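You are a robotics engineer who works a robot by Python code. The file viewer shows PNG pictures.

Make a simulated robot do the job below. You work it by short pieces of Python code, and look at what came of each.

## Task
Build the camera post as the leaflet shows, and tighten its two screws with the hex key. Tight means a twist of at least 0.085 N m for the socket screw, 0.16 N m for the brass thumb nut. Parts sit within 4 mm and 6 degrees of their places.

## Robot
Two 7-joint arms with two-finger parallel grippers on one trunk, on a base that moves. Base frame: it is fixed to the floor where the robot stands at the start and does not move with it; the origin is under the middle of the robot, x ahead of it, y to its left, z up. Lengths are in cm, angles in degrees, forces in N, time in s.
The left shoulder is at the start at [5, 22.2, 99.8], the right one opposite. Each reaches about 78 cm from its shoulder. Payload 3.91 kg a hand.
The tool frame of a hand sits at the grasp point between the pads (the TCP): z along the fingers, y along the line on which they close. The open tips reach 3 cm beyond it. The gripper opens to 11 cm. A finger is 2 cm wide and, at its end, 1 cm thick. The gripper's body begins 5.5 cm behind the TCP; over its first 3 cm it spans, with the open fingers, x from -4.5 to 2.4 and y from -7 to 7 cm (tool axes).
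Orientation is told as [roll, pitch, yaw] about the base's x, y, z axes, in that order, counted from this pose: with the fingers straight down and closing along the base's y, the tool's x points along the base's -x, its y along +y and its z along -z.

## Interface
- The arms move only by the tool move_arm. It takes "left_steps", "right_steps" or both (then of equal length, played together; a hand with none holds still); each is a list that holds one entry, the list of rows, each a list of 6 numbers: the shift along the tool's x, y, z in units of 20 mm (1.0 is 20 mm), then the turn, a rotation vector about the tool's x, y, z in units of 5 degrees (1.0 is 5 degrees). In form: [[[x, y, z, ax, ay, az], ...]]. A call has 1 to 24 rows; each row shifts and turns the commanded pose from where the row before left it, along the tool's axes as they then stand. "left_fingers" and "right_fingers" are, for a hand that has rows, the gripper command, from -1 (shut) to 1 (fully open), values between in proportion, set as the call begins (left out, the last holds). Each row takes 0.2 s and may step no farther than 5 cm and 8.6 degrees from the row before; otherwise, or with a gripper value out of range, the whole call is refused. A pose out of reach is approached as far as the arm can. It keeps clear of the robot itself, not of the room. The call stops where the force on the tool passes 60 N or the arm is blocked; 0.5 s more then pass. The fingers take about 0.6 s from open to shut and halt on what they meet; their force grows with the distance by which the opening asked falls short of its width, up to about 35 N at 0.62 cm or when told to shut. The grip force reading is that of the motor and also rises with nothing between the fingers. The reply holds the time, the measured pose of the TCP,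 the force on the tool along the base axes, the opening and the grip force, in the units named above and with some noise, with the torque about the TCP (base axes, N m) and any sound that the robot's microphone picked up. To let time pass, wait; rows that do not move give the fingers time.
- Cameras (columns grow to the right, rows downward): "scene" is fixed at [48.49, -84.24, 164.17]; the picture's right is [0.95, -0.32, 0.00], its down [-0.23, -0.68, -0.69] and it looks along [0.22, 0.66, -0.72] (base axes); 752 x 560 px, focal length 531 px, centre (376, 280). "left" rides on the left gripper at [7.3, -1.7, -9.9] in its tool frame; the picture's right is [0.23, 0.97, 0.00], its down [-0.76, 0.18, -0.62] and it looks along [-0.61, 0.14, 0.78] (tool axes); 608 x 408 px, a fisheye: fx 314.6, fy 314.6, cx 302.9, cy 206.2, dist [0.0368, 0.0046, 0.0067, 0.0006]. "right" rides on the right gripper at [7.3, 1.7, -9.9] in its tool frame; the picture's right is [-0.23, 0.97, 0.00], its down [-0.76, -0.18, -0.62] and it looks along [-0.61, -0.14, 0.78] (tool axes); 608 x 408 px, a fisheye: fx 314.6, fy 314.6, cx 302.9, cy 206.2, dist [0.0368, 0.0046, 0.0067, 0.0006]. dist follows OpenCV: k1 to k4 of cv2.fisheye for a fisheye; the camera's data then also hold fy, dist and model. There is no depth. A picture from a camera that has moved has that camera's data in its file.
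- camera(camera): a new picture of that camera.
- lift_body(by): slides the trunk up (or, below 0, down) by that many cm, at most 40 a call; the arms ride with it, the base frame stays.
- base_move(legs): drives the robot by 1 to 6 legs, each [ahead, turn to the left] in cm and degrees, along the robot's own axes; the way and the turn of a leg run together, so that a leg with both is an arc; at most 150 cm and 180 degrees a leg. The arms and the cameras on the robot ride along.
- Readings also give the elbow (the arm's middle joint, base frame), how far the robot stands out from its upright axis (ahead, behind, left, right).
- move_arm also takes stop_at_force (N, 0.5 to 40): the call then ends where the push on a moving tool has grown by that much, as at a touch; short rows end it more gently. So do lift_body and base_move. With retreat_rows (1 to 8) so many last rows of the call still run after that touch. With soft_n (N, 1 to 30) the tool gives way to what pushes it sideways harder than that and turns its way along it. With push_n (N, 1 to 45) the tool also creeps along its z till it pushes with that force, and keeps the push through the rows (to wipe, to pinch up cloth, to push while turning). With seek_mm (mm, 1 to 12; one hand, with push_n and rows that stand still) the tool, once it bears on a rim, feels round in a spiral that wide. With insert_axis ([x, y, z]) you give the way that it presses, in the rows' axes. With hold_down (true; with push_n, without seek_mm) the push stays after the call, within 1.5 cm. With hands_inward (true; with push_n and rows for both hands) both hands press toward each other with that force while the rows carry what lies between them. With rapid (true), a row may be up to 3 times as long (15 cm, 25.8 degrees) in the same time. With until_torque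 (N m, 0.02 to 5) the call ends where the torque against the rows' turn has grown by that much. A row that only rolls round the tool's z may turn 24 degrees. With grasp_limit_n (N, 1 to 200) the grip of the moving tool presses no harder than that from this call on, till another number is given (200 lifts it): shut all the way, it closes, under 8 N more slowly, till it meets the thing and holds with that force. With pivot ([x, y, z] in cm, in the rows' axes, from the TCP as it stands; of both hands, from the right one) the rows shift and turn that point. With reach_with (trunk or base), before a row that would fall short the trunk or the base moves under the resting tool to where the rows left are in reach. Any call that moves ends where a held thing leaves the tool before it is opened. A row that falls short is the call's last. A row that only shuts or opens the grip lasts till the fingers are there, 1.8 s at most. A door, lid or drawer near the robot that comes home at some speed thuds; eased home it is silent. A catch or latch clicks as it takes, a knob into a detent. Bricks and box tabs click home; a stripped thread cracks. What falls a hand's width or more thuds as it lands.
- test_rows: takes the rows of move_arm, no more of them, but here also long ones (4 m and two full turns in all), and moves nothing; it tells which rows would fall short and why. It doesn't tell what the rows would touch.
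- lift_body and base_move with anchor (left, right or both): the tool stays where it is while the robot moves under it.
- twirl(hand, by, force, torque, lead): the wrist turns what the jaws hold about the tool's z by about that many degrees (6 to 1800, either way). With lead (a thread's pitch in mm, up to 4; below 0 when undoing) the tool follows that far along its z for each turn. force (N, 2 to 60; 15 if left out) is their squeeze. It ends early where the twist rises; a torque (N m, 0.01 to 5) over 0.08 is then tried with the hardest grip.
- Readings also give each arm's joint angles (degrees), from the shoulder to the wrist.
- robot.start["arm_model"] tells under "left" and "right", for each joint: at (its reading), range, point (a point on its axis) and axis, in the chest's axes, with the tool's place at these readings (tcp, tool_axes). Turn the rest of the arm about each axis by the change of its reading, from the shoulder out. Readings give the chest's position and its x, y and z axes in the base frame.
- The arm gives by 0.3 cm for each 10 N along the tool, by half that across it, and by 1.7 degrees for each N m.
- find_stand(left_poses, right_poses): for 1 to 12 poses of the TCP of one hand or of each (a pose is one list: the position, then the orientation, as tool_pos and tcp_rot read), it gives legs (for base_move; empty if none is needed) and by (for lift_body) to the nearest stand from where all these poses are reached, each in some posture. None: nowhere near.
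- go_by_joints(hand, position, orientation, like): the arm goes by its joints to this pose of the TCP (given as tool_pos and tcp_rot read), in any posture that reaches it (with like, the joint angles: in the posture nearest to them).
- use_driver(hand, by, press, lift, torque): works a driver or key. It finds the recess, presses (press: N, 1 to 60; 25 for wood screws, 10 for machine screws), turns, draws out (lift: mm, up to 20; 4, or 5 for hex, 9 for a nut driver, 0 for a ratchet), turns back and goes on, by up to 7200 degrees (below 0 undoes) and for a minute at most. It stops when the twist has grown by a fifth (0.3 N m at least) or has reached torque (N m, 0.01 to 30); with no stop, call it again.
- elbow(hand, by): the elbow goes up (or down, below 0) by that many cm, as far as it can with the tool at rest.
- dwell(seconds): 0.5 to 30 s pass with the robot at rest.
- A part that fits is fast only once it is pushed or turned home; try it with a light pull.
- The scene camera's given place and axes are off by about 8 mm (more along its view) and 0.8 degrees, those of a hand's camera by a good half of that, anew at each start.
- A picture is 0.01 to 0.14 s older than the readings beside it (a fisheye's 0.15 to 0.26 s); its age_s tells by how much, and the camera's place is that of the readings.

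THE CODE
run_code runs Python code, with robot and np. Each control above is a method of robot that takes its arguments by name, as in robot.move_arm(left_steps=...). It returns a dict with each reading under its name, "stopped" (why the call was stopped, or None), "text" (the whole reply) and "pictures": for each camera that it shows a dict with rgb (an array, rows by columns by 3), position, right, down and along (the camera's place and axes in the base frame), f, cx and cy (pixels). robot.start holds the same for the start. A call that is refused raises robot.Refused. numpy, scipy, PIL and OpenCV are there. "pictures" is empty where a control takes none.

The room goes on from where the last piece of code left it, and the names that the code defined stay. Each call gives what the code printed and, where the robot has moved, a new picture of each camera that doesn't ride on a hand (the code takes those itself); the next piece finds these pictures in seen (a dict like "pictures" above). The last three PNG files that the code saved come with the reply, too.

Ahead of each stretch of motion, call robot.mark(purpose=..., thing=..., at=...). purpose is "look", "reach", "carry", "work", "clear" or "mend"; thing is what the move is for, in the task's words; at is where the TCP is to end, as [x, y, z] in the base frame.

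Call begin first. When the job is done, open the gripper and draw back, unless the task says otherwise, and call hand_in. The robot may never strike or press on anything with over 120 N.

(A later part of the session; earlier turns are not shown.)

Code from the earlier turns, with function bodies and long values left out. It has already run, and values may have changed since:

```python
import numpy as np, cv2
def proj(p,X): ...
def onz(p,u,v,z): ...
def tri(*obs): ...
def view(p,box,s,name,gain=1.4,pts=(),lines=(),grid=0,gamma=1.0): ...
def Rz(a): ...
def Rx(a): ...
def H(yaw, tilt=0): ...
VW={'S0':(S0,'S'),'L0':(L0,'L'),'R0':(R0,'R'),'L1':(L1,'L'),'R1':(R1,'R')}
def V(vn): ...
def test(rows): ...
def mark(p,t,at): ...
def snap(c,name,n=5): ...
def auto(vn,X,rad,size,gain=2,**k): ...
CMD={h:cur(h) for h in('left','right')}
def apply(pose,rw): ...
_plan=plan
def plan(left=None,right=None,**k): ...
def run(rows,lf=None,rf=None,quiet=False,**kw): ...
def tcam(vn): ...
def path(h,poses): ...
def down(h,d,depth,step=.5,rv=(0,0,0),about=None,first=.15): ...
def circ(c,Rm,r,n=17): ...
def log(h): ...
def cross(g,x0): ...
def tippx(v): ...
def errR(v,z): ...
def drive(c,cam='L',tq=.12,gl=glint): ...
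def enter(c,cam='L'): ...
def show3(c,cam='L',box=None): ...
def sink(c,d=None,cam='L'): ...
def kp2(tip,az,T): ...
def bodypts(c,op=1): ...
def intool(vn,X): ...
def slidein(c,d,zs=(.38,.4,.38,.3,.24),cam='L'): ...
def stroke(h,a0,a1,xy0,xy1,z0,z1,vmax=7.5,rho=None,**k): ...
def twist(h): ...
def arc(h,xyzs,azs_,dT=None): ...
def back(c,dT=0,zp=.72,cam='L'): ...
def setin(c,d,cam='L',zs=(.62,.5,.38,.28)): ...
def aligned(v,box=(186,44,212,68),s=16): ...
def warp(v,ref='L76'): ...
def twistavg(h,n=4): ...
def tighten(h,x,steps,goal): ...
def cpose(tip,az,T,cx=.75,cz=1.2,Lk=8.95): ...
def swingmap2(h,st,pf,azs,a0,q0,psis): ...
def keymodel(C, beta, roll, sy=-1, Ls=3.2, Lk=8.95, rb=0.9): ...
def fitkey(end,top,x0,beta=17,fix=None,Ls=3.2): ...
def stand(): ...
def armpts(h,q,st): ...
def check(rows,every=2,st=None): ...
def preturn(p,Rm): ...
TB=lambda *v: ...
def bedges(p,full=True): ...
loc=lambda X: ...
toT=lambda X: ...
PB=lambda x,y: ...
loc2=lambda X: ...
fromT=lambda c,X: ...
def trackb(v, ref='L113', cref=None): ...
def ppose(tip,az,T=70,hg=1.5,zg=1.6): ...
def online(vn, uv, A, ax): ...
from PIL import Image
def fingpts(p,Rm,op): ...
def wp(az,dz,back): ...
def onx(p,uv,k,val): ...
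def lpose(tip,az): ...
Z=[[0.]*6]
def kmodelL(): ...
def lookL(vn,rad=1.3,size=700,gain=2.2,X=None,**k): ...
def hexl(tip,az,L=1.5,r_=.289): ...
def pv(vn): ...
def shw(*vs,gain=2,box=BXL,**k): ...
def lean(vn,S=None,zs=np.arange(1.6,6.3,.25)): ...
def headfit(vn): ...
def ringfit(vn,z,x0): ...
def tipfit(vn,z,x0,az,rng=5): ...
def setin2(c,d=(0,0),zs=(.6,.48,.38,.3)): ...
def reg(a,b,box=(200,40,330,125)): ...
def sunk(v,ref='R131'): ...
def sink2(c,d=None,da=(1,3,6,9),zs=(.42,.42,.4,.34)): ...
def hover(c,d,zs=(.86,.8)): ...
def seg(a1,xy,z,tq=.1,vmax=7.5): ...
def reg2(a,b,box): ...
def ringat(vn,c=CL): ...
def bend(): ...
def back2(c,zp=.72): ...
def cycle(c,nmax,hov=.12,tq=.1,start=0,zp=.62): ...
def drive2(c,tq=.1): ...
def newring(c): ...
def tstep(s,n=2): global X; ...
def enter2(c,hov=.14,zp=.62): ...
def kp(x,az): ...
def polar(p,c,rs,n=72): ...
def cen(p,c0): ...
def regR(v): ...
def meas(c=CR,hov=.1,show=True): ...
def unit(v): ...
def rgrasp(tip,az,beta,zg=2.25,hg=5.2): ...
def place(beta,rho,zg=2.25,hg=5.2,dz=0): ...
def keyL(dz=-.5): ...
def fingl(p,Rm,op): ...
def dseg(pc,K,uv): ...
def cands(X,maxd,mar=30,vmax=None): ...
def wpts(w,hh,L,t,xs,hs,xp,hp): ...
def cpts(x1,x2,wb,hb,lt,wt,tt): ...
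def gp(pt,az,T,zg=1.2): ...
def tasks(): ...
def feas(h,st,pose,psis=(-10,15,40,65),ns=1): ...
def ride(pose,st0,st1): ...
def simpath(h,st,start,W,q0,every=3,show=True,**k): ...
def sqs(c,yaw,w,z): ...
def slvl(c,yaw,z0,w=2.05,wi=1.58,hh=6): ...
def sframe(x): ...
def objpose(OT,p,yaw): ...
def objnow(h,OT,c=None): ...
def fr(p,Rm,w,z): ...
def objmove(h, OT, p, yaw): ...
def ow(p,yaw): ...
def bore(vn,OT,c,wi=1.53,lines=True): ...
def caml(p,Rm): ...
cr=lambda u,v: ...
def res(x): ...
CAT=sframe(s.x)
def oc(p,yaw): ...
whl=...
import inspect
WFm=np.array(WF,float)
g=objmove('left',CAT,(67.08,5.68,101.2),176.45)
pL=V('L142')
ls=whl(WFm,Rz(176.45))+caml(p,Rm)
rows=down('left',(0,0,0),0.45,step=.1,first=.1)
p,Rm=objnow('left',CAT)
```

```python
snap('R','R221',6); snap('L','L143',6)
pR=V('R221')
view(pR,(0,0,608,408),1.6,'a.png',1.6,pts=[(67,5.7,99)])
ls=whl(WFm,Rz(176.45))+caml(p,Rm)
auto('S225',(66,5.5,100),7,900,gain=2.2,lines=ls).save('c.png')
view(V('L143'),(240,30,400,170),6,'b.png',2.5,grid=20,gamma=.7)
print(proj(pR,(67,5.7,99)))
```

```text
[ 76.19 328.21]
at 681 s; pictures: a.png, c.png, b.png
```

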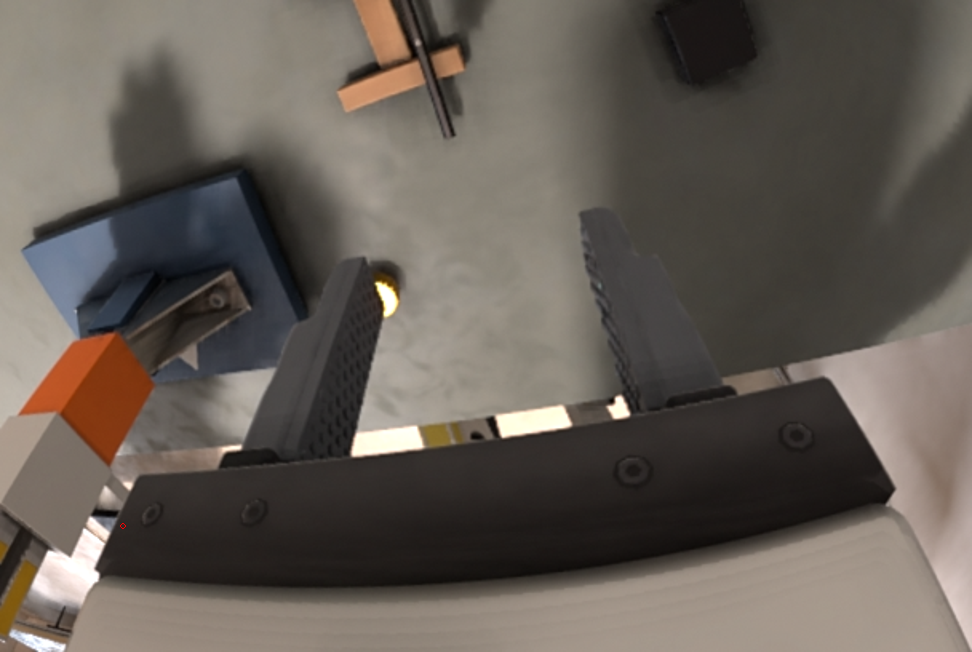

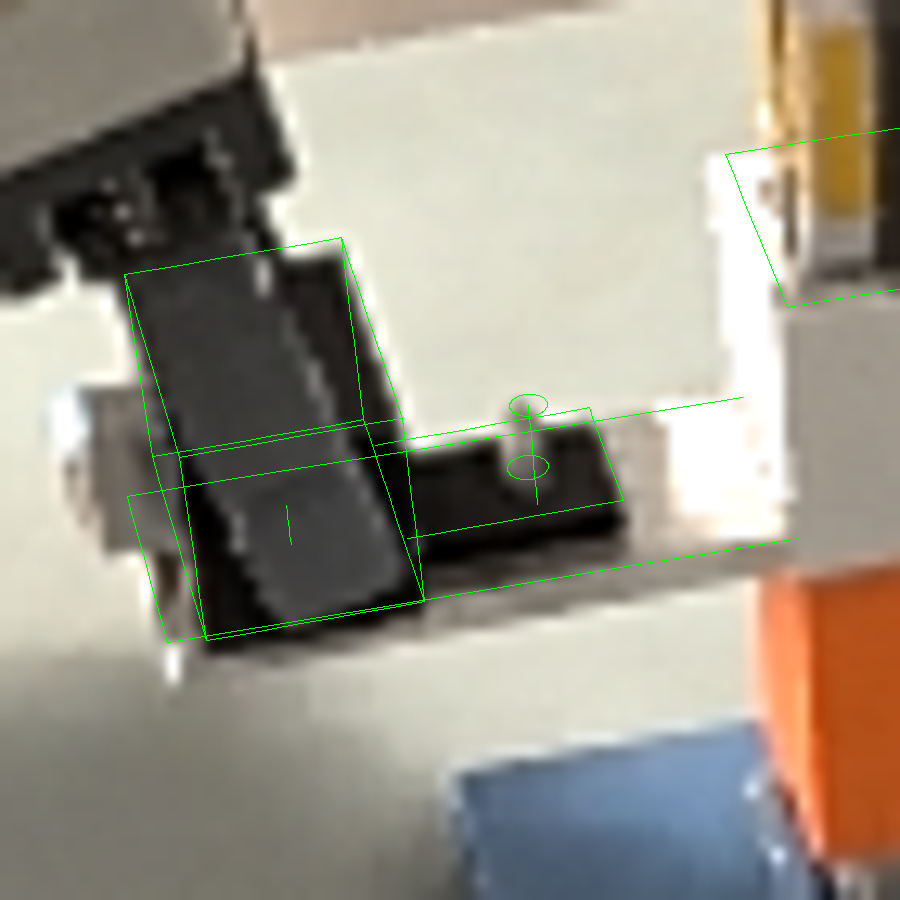

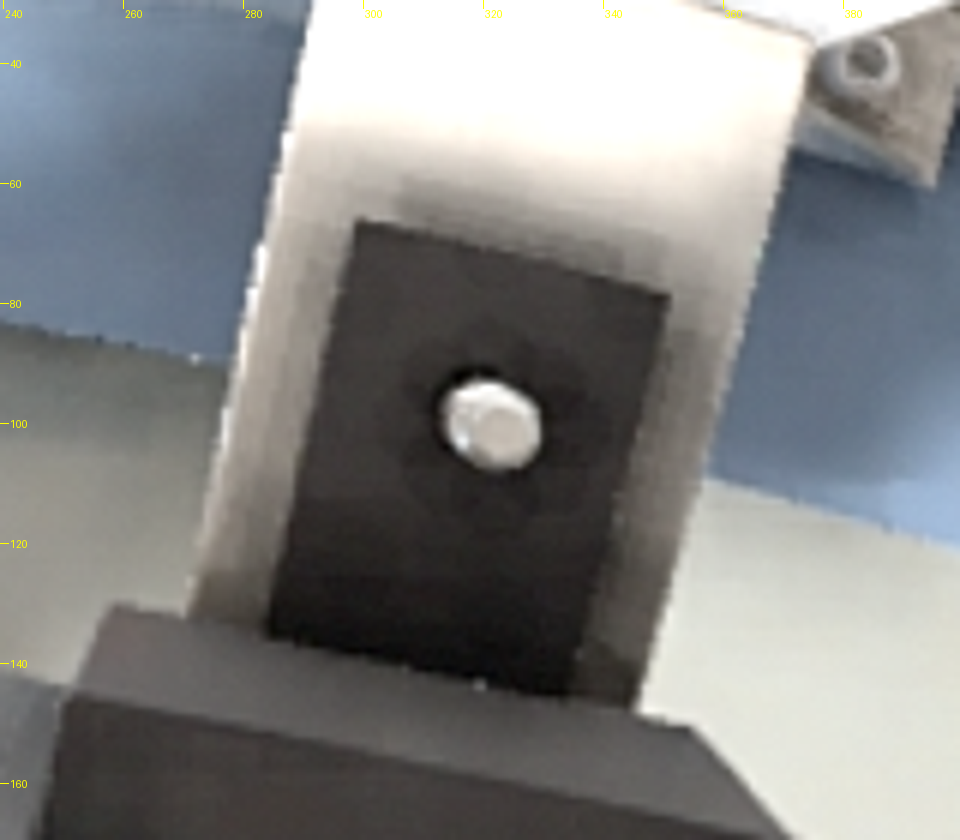

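```python
STUD=np.array([67.05,5.68,100.0])
p0,R0=CMD['left']
def camview(h,pose,X):
    c=tcam(h) if False else None
    p,Rm=pose
    cp=np.array([7.3,-1.7,-9.9]) if h=='left' else np.array([7.3,1.7,-9.9])
    sg=1 if h=='left' else -1
    rt=np.array([.23*sg,.97,0]);dn=np.array([-.76,.18*sg,-.62]);al=np.array([-.61,.14*sg,.78])
    C=p+Rm@cp;d=Rm.T@(np.array(X)-C);x,y,z=d@rt,d@dn,d@al
    th=np.arctan2(np.hypot(x,y),z);k=314.6*th*(1+.0368*th*th)/np.hypot(x,y)
    e=C-X
    return np.round([302.9+k*x,206.2+k*y]),C,'az',np.degrees(np.arctan2(e[1],e[0])).round(),'el',np.degrees(np.arctan2(e[2],np.hypot(e[0],e[1]))).round(),'d',np.linalg.norm(e).round(1)
for az,T,pt in[(150,35,(62,22,105)),(135,45,(62,21,104)),(120,55,(63,19,104)),(110,65,(65,18,104)),(176,15,(62,24,106))]:
    pose=(np.array(pt,float),H(az,-T))
    print(az,T,pt,camview('left',pose,STUD))
print(R0,H(176.6,-16.2))
```

```text
150 35 (62, 22, 105) (array([486.,  53.]), array([ 63.11,  23.32, 117.3 ]), 'az', np.float64(103.0), 'el', np.float64(44.0), 'd', np.float64(25.0))
135 45 (62, 21, 104) (array([426.,  28.]), array([ 61.9 ,  23.5 , 116.16]), 'az', np.float64(106.0), 'el', np.float64(41.0), 'd', np.float64(24.6))
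120 55 (63, 19, 104) (array([360.,  46.]), array([ 62.51,  23.25, 115.66]), 'az', np.float64(104.0), 'el', np.float64(41.0), 'd', np.float64(24.0))
110 65 (65, 18, 104) (array([338.,  83.]), array([ 64.58,  24.11, 114.8 ]), 'az', np.float64(98.0), 'el', np.float64(39.0), 'd', np.float64(23.8))
176 15 (62, 24, 106) (array([556., 136.]), array([ 66.6 ,  25.38, 117.45]), 'az', np.float64(91.0), 'el', np.float64(42.0), 'd', np.float64(26.3))
[[ 0.96 -0.06  0.27]
 [-0.06 -1.   -0.01]
 [ 0.27 -0.   -0.96]] [[ 0.96 -0.06  0.28]
 [-0.06 -1.   -0.02]
 [ 0.28  0.   -0.96]]
at 681 s; pictures: none, as the robot has not moved
```

```python
LP=(np.array([62,22.5,104.5]),Rx(-22)@R0)
print(camview('left',LP,STUD))
up=-R0[:,2]
w=[(p0+[0,0,.35],R0),(p0+[0,0,.35],R0)]
rowsA=path('left',w)
s1=w[-1]
rowsB=_plan(left=[(s1[0]+up*2.5,R0),(s1[0]+up*4.6+[0,1.5,0],R0),(np.array([61.5,13,107.2]),Rx(-9)@R0),LP],start={'left':s1},vs=3.0)
rows={'left':rowsA['left']+rowsB['left']}
q=CMD['left']
for rw in rows['left']:
    q=apply(q,[rw]); print(q[0])
r=test(rows)
pL=V('L140')
print(onz(pL,(443.3,90.5),86.3))
auto('L140',(69.58,-9.17,85.7),2.5,700,gain=1.3,say=True,lines=circ(np.array([69.58,-9.17,86.3]),np.eye(3),1.3)).save('a.png')
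```

```text
(array([479., 114.]), array([ 66.4 ,  28.13, 114.65]), 'az', np.float64(92.0), 'el', np.float64(33.0), 'd', np.float64(26.8))
[ 62.74   5.97 102.96]
[ 62.74   5.97 102.96]
[ 62.31   5.98 104.48]
[ 61.64   6.7  106.84]
[ 61.48   9.13 107.36]
[ 61.49  11.76 107.26]
[ 61.52  14.39 107.07]
[ 61.61  16.96 106.55]
[ 61.76  19.47 105.75]
[ 61.91  21.42 104.98]
[ 62.   22.5 104.5]
{'left': 11} every row is in reach
Traceback (most recent call last):
  File "code296", line 14, in <module>
    print(onz(pL,(443.3,90.5),86.3))
          ~~~^^^^^^^^^^^^^^^^^^^^^^
TypeError: onz() missing 1 required positional argument: 'z'
at 681 s; pictures: scene
```

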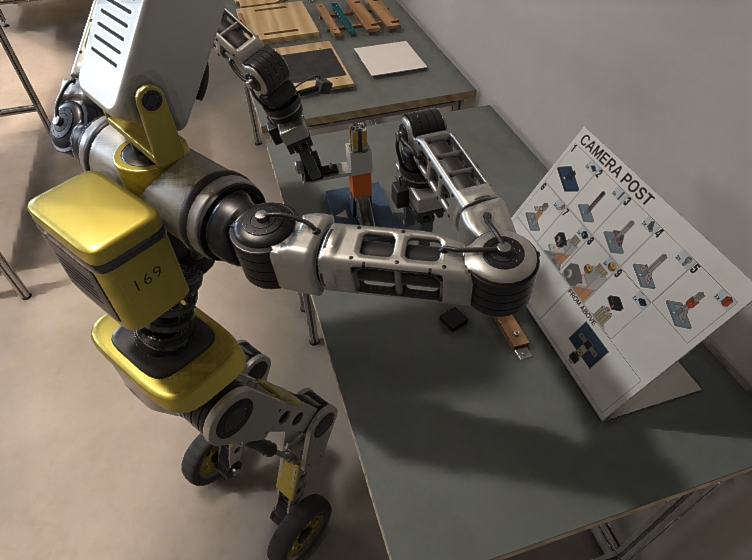

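```python
mark('clear','camera',LP[0])
r=run(rows,lf=7.4)
snap('L','L144',6); snap('S','S226',5)
pL=V('L144')
CFp=np.array([67.1,5.68,98.9])
ls=whl(WFm,Rz(176.45))+caml(CFp,Rz(176.45))
view(pL,(0,0,608,408),1.6,'a.png',1.5)
auto('L144',(66.5,5.7,100),8,900,gain=1.8,lines=ls).save('b.png')
auto('S226',(66,5.5,100),7,900,gain=1.8,lines=ls).save('c.png')
```

```text
t 683.4 stopped: None
  left [61.92, 22.66, 104.49] [22.7, 15.5, -176.9] F [-0.5, 0.8, 0.6] T [0.01, 0.0, -0.02] op 7.45 gf 0.0 
    q [118.3, 53.0, -114.1, 105.9, -55.7, 63.9, 10.4] elb [28.66, 35.46, 123.36]
  err left [-0.08  0.16 -0.01] [0.06 0.53 0.25]
at 683 s; pictures: scene, a.png, b.png, c.png
```

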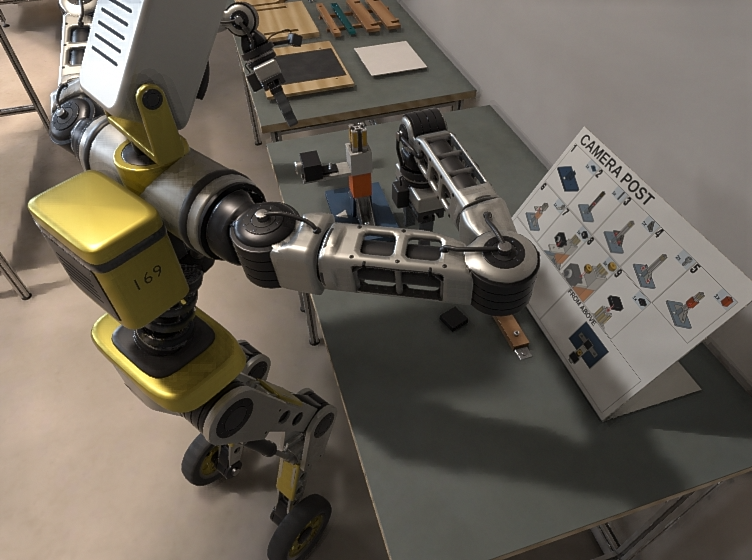

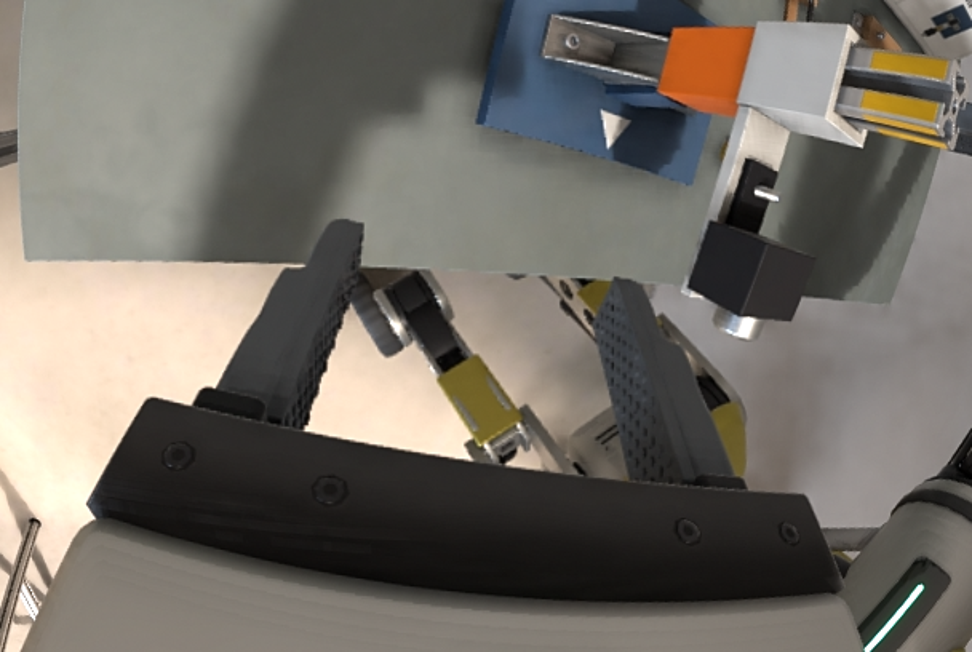

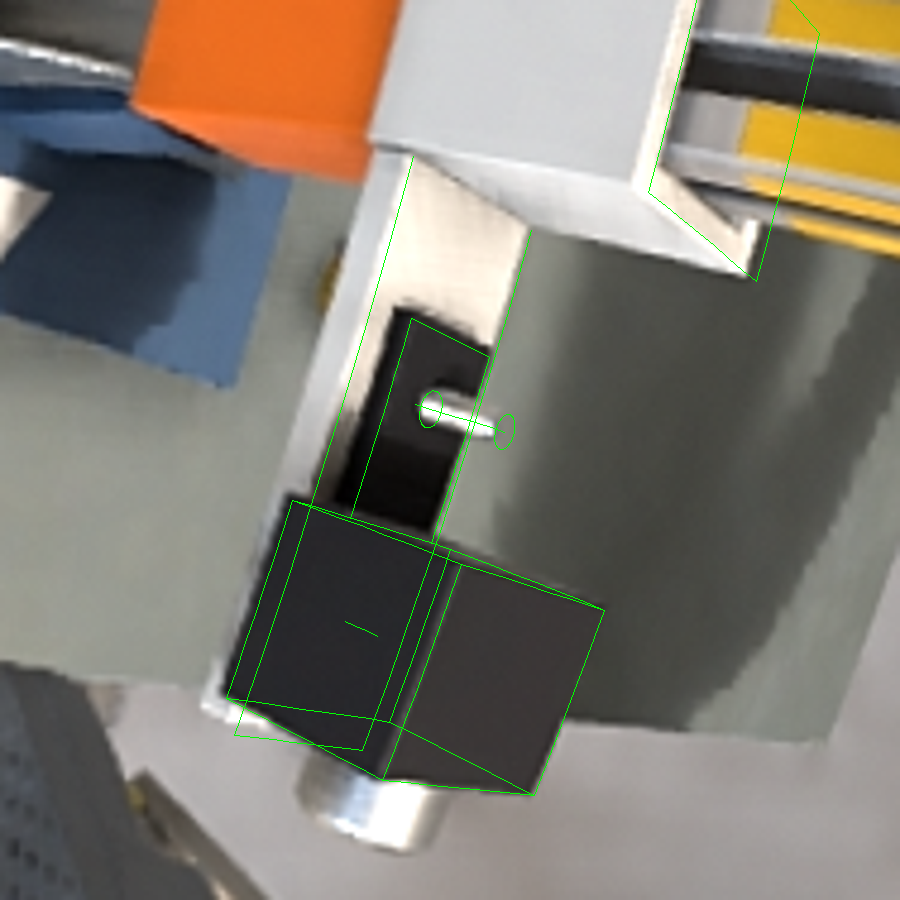

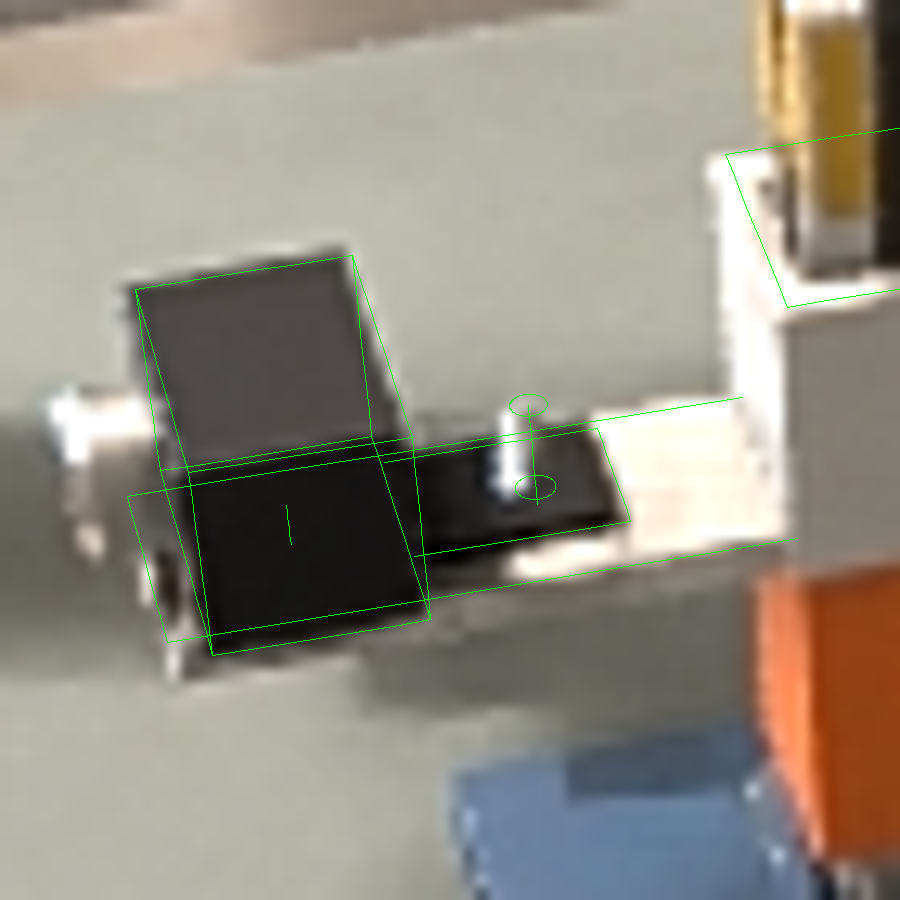

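```python
NUT=np.array([69.58,-9.17,86.3])
nl=lambda c,h=1.2,r=1.3: circ(np.array(c,float),np.eye(3),r)+circ(np.array(c,float)-[0,0,h],np.eye(3),r)+circ(np.array(c,float),np.eye(3),.3)
ims=[auto(v,NUT-[0,0,.6],2.5,450,gain=1.2,lines=nl(NUT)) for v in('L140','L143','R221')]
ims+=[auto(v,NUT-[0,0,.6],2.5,450,gain=1.2) for v in('L140','L143','R221')]
W=Image.new('RGB',(1350,900))
for i,m in enumerate(ims): W.paste(m,((i%3)*450,(i//3)*450))
W.save('a.png')
view(V('S226'),(540,215,660,330),8,'b.png',1.2)
print([k for k in VW.keys()][:60])
```

```text
['S0', 'L0', 'R0', 'L1', 'R1', 'L2', 'R2', 'S2', 'R3', 'R4', 'L5', 'R5', 'L6', 'R6', 'L7', 'R7', 'L8', 'L9', 'R9', 'R10', 'R11', 'R12', 'L13', 'R13', 'L14', 'R14', 'R15', 'L15', 'R16', 'L16', 'R17', 'R18', 'L19', 'L20', 'L21', 'R21', 'L22', 'R22', 'R23', 'L24', 'R24', 'L25', 'R25', 'L26', 'R26', 'R27', 'L27', 'L28', 'L29', 'R29', 'L30', 'R30', 'L31', 'R31', 'L32', 'R32', 'R33', 'L34', 'R34', 'L35']
at 683 s; pictures: a.png, b.png
```

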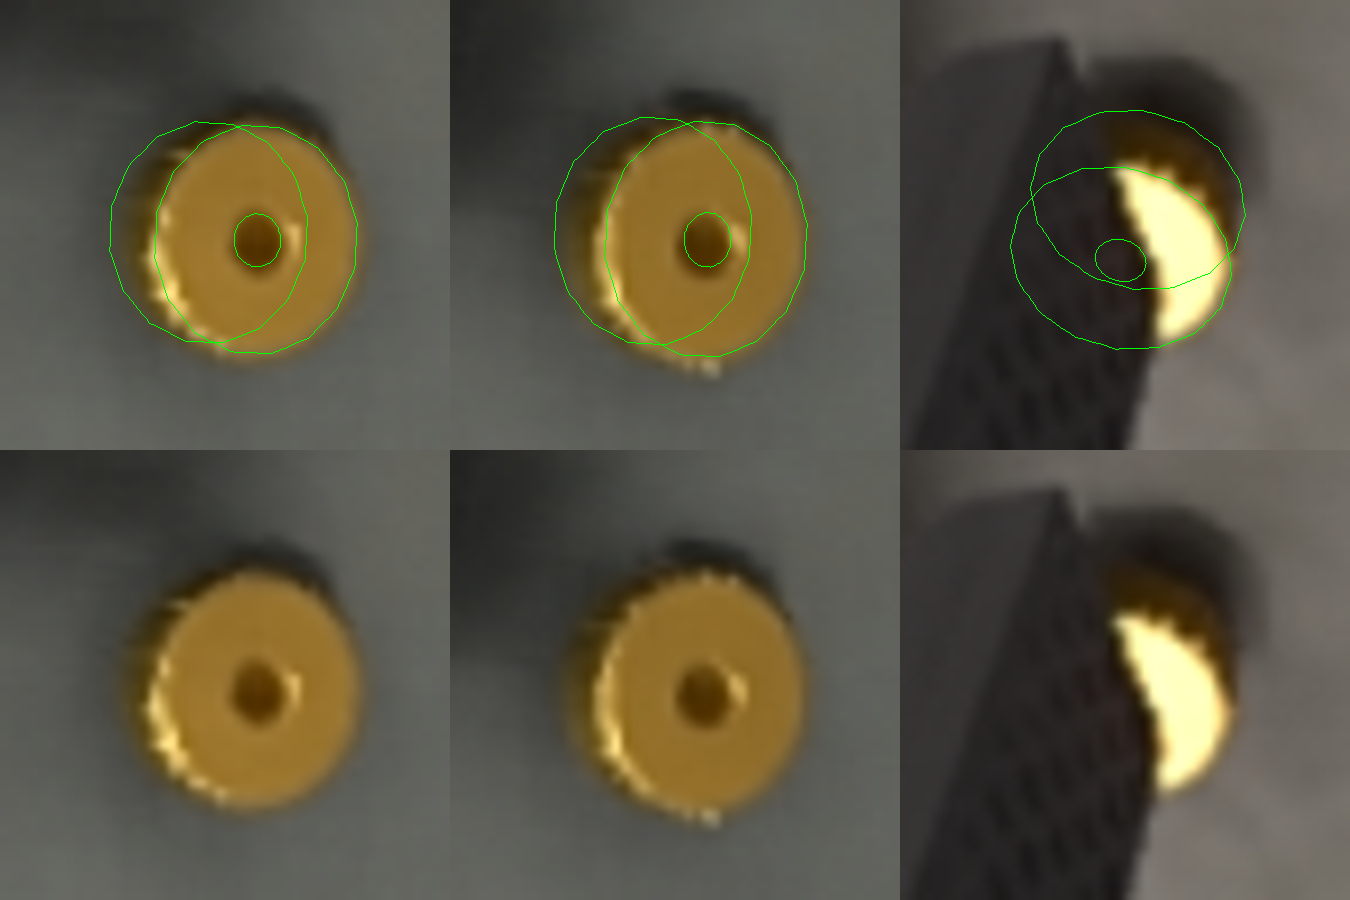

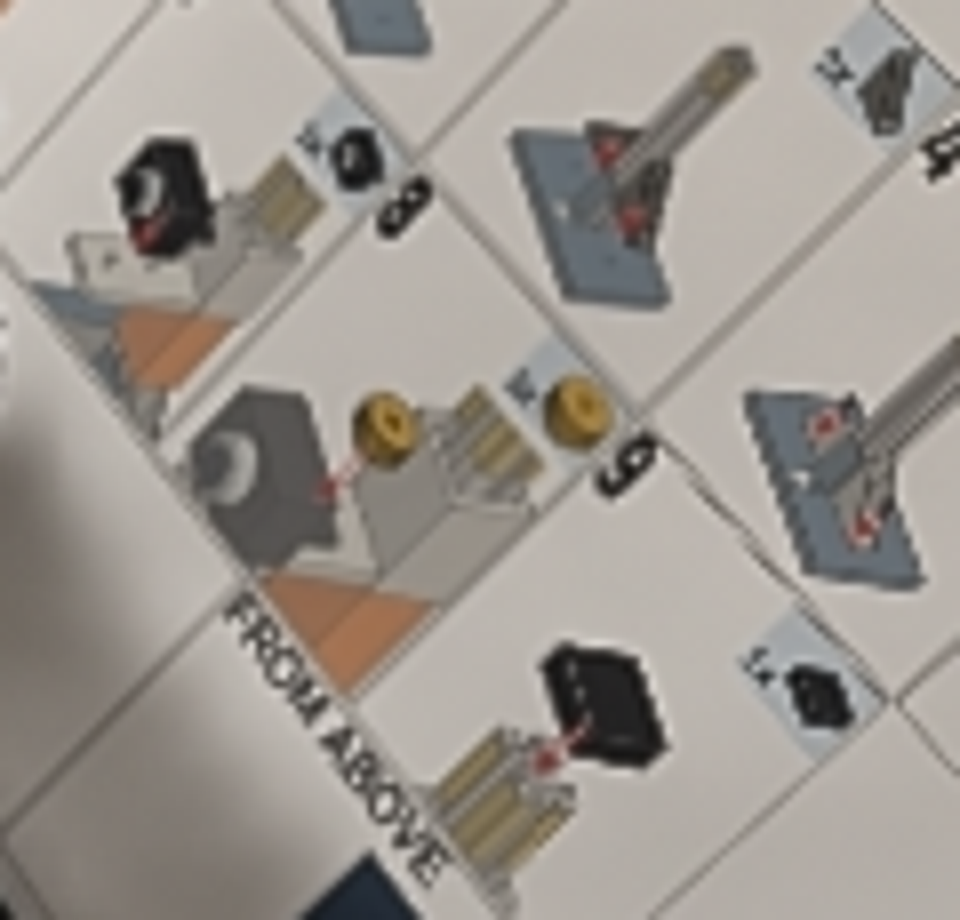

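```python
NY=176.45
rows=plan(right=[(np.array([70.5,-10.2,94.0]),H(NY,0)),(np.array([69.58,-9.17,91.0]),H(NY,0))],vs=3.0)
r=test(rows)
assert 'every row is in reach' in r['text']
mark('reach','brass thumb nut',(69.58,-9.17,88.2))
r=run(rows,rf=4.6)
snap('R','R222',6); snap('L','L145',4)
pR=V('R222')
view(pR,(0,0,608,408),1.6,'a.png',1.3)
auto('R222',NUT-[0,0,.6],3.5,900,gain=1.2,lines=nl(NUT,1.05),say=True).save('b.png')
```

```text
{'right': 7} every row is in reach
t 685.2 stopped: None
  right [69.56, -8.95, 90.89] [0.0, -0.1, 176.5] F [-1.1, -0.1, -0.1] T [-0.02, -0.05, 0.02] op 4.57 gf 0.0 
    q [84.5, 47.7, -93.6, 128.7, -97.5, 86.3, 117.8] elb [79.74, -35.77, 112.15]
  err right [-0.02  0.22 -0.11] [0.01 0.1  0.05]
R222 (232, 72) 6.716
at 685 s; pictures: scene, a.png, b.png
```

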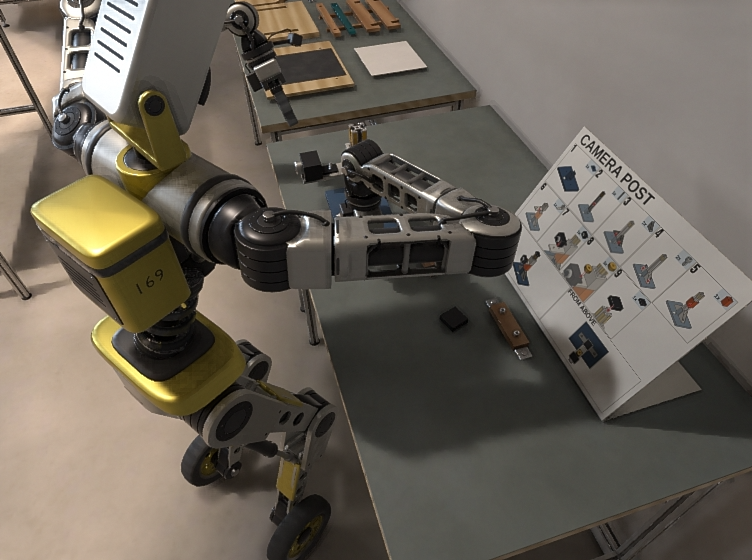

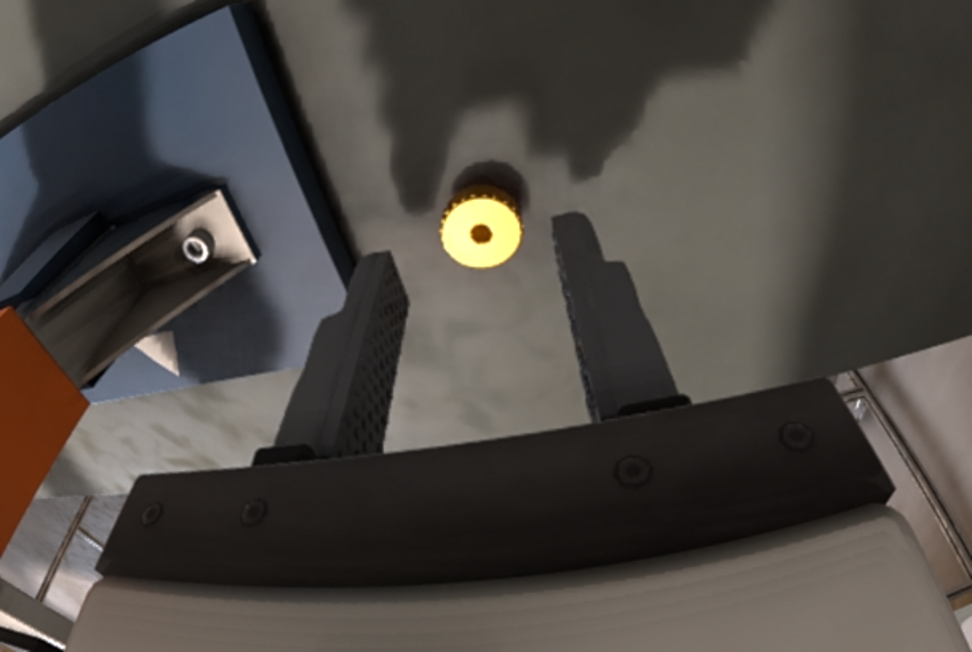

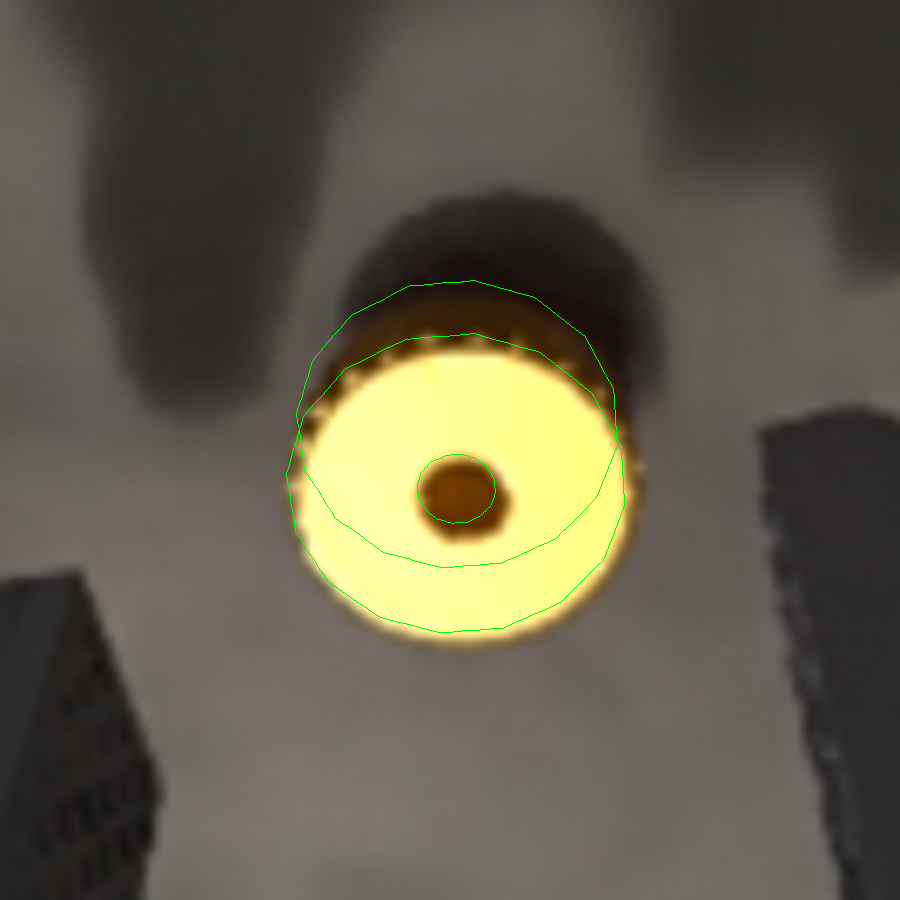

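```python
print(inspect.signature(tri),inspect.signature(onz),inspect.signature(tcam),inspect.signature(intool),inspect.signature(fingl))
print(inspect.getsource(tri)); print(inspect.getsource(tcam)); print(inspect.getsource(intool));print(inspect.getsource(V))
for z in(86.0,86.15,86.3): print(z,onz(pR,300.4,146.0,z),onz(V('L143'),*proj(V('L143'),NUT),z))
```

```text
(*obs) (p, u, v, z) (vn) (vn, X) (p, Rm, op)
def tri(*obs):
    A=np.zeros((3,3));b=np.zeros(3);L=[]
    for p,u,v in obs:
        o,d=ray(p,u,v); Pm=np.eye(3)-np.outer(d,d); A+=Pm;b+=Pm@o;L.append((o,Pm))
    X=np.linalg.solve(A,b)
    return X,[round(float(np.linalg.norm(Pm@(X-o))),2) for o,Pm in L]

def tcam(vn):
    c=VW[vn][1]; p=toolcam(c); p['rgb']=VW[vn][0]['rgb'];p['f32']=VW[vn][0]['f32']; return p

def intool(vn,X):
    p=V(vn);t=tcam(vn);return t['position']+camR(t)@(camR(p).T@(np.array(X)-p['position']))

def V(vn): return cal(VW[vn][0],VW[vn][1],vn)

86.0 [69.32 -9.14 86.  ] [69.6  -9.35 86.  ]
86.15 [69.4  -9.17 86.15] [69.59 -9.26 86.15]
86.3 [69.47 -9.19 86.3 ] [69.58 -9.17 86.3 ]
at 685 s; pictures: none, as the robot has not moved
```

```python
g=(np.array([69.48,-9.28,88.38]),H(NY,0))
rows=path('right',[(g[0]+[0,0,1.3],g[1]),(g[0]+[0,0,.4],g[1]),g])
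r=run(rows,rf=3.9)
snap('R','R223',3)
pR=V('R223')
print(intool('R223',onz(pR,*proj(pR,(69.47,-9.19,86.27)),86.27)))
auto('R223',NUT-[0,0,.6],3.5,900,gain=1.2,lines=nl((69.47,-9.19,86.27),1.2),say=True).save('b.png')
```

```text
t 686.2 stopped: None
  right [69.54, -9.05, 88.54] [0.0, -0.1, 176.5] F [0.7, 0.4, -0.7] T [0.02, -0.01, -0.03] op 3.89 gf 0.0 
    q [83.7, 47.6, -97.4, 128.1, -100.7, 83.1, 117.9] elb [79.81, -36.04, 111.2]
  err right [0.06 0.23 0.16] [0.01 0.1  0.05]
[-0.11  0.02  2.12]
R223 (220, 87) 5.844
at 686 s; pictures: scene, b.png
```

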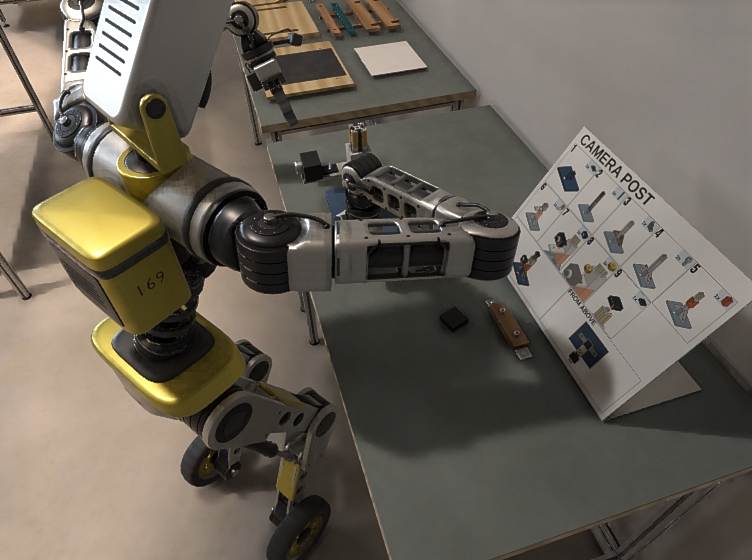

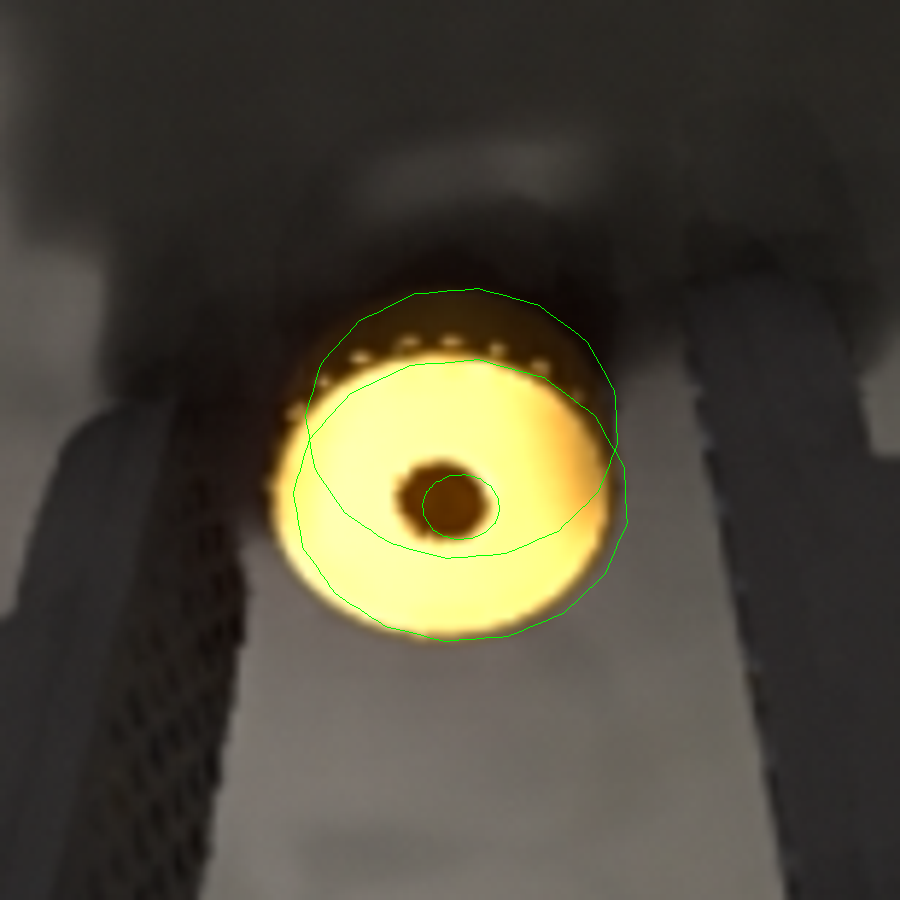

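```python
r=run({'right':Z},rf=0,grasp_limit_n=20)
snap('R','R224',6)
tc=tcam('R224')
def blob(p,box,dark=True,th=None):
    a=p['f32'][box[1]:box[3],box[0]:box[2]].astype(float); return a
view(tc,(230,100,370,240),6.4,'b.png',1.0,grid=10,lines=circ(np.array([0,0,2.2]),np.eye(3),1.3)+circ(np.array([0,0,2.2]),np.eye(3),.33)+circ(np.array([0,0,3.4]),np.eye(3),1.3))
```

```text
t 687.5 stopped: None
  right [69.54, -9.05, 88.53] [0.0, -0.1, 176.5] F [-0.1, 0.0, -0.5] T [0.01, -0.02, 0.0] op 2.52 gf 21.0 
    q [83.7, 47.6, -97.4, 128.1, -100.8, 83.1, 117.9] elb [79.81, -36.04, 111.2]
  err right [0.06 0.23 0.15] [0.01 0.1  0.05]
at 688 s; pictures: scene, b.png
```

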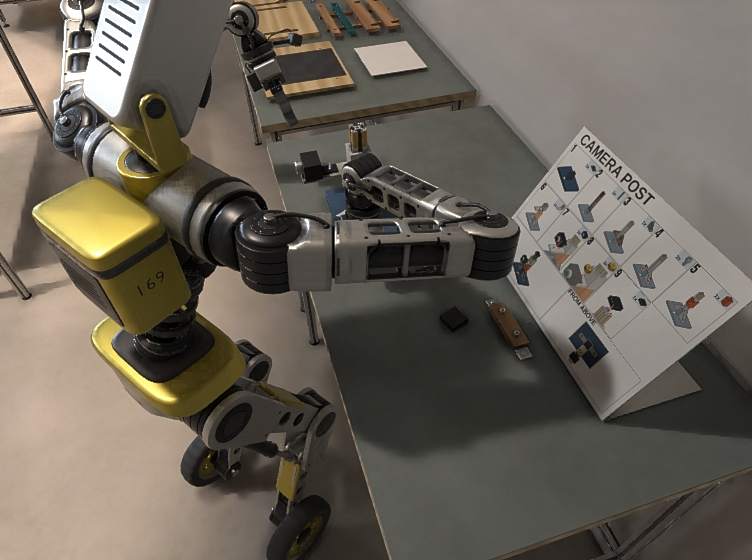

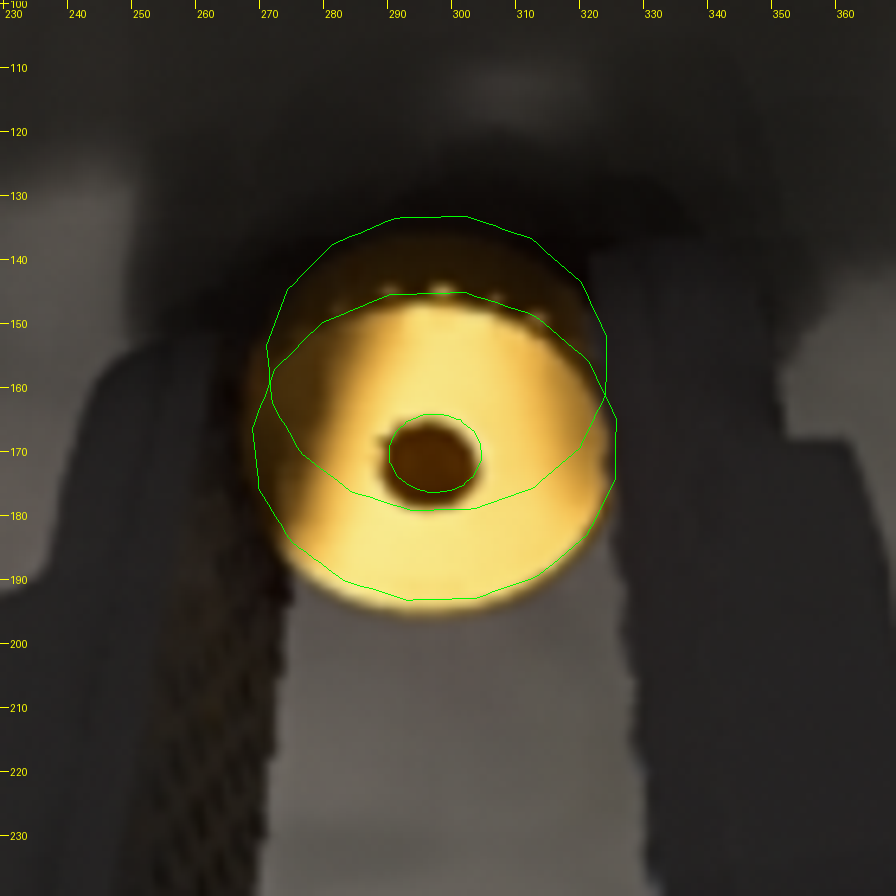

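```python
NT=np.r_[onz(tc,296.5,172.1,2.2)[:2],3.42]; print(NT)
Rn=H(NY,0)
def nutpose(p,yaw=NY): Rm=H(yaw,0); return np.array(p,float)-Rm@NT,Rm
g=nutpose((67.05,5.68,104.3))
rows=plan(right=[(np.array([69.3,-9.1,93.0]),Rn),(np.array([67.6,-7.0,104.0]),Rn),(np.array([67.15,-1.0,107.8]),Rn),g],vs=4.0)
r=test(rows)
assert 'every row is in reach' in r['text']
mark('carry','brass thumb nut',nutpose((67.05,5.68,100.4))[0])
r=run(rows)
snap('R','R225',6); snap('L','L146',4)
pR=V('R225')
view(pR,(0,0,608,408),1.6,'a.png',1.3)
ls=whl(WFm,Rz(176.45))+caml(CFp,Rz(176.45))
auto('R225',(67.05,5.68,100.5),4,900,gain=1.8,lines=ls,say=True).save('b.png')
auto('L146',(66.5,5.7,102),8,900,gain=1.8,lines=ls).save('c.png')
```

```text
[-0.08 -0.07  3.42]
{'right': 9} every row is in reach
t 689.8 stopped: None
  right [67.38, 5.9, 107.96] [0.0, -0.1, 176.5] F [0.1, -0.4, -1.1] T [-0.01, -0.05, 0.0] op 2.52 gf 20.5 
    q [105.0, 16.7, -82.7, 96.3, -74.2, 99.6, 118.3] elb [77.45, -20.5, 121.61]
  err right [0.26 0.29 0.24] [0.01 0.1  0.05]
R225 (233, 61) 6.618
at 690 s; pictures: scene, a.png, b.png, c.png
```

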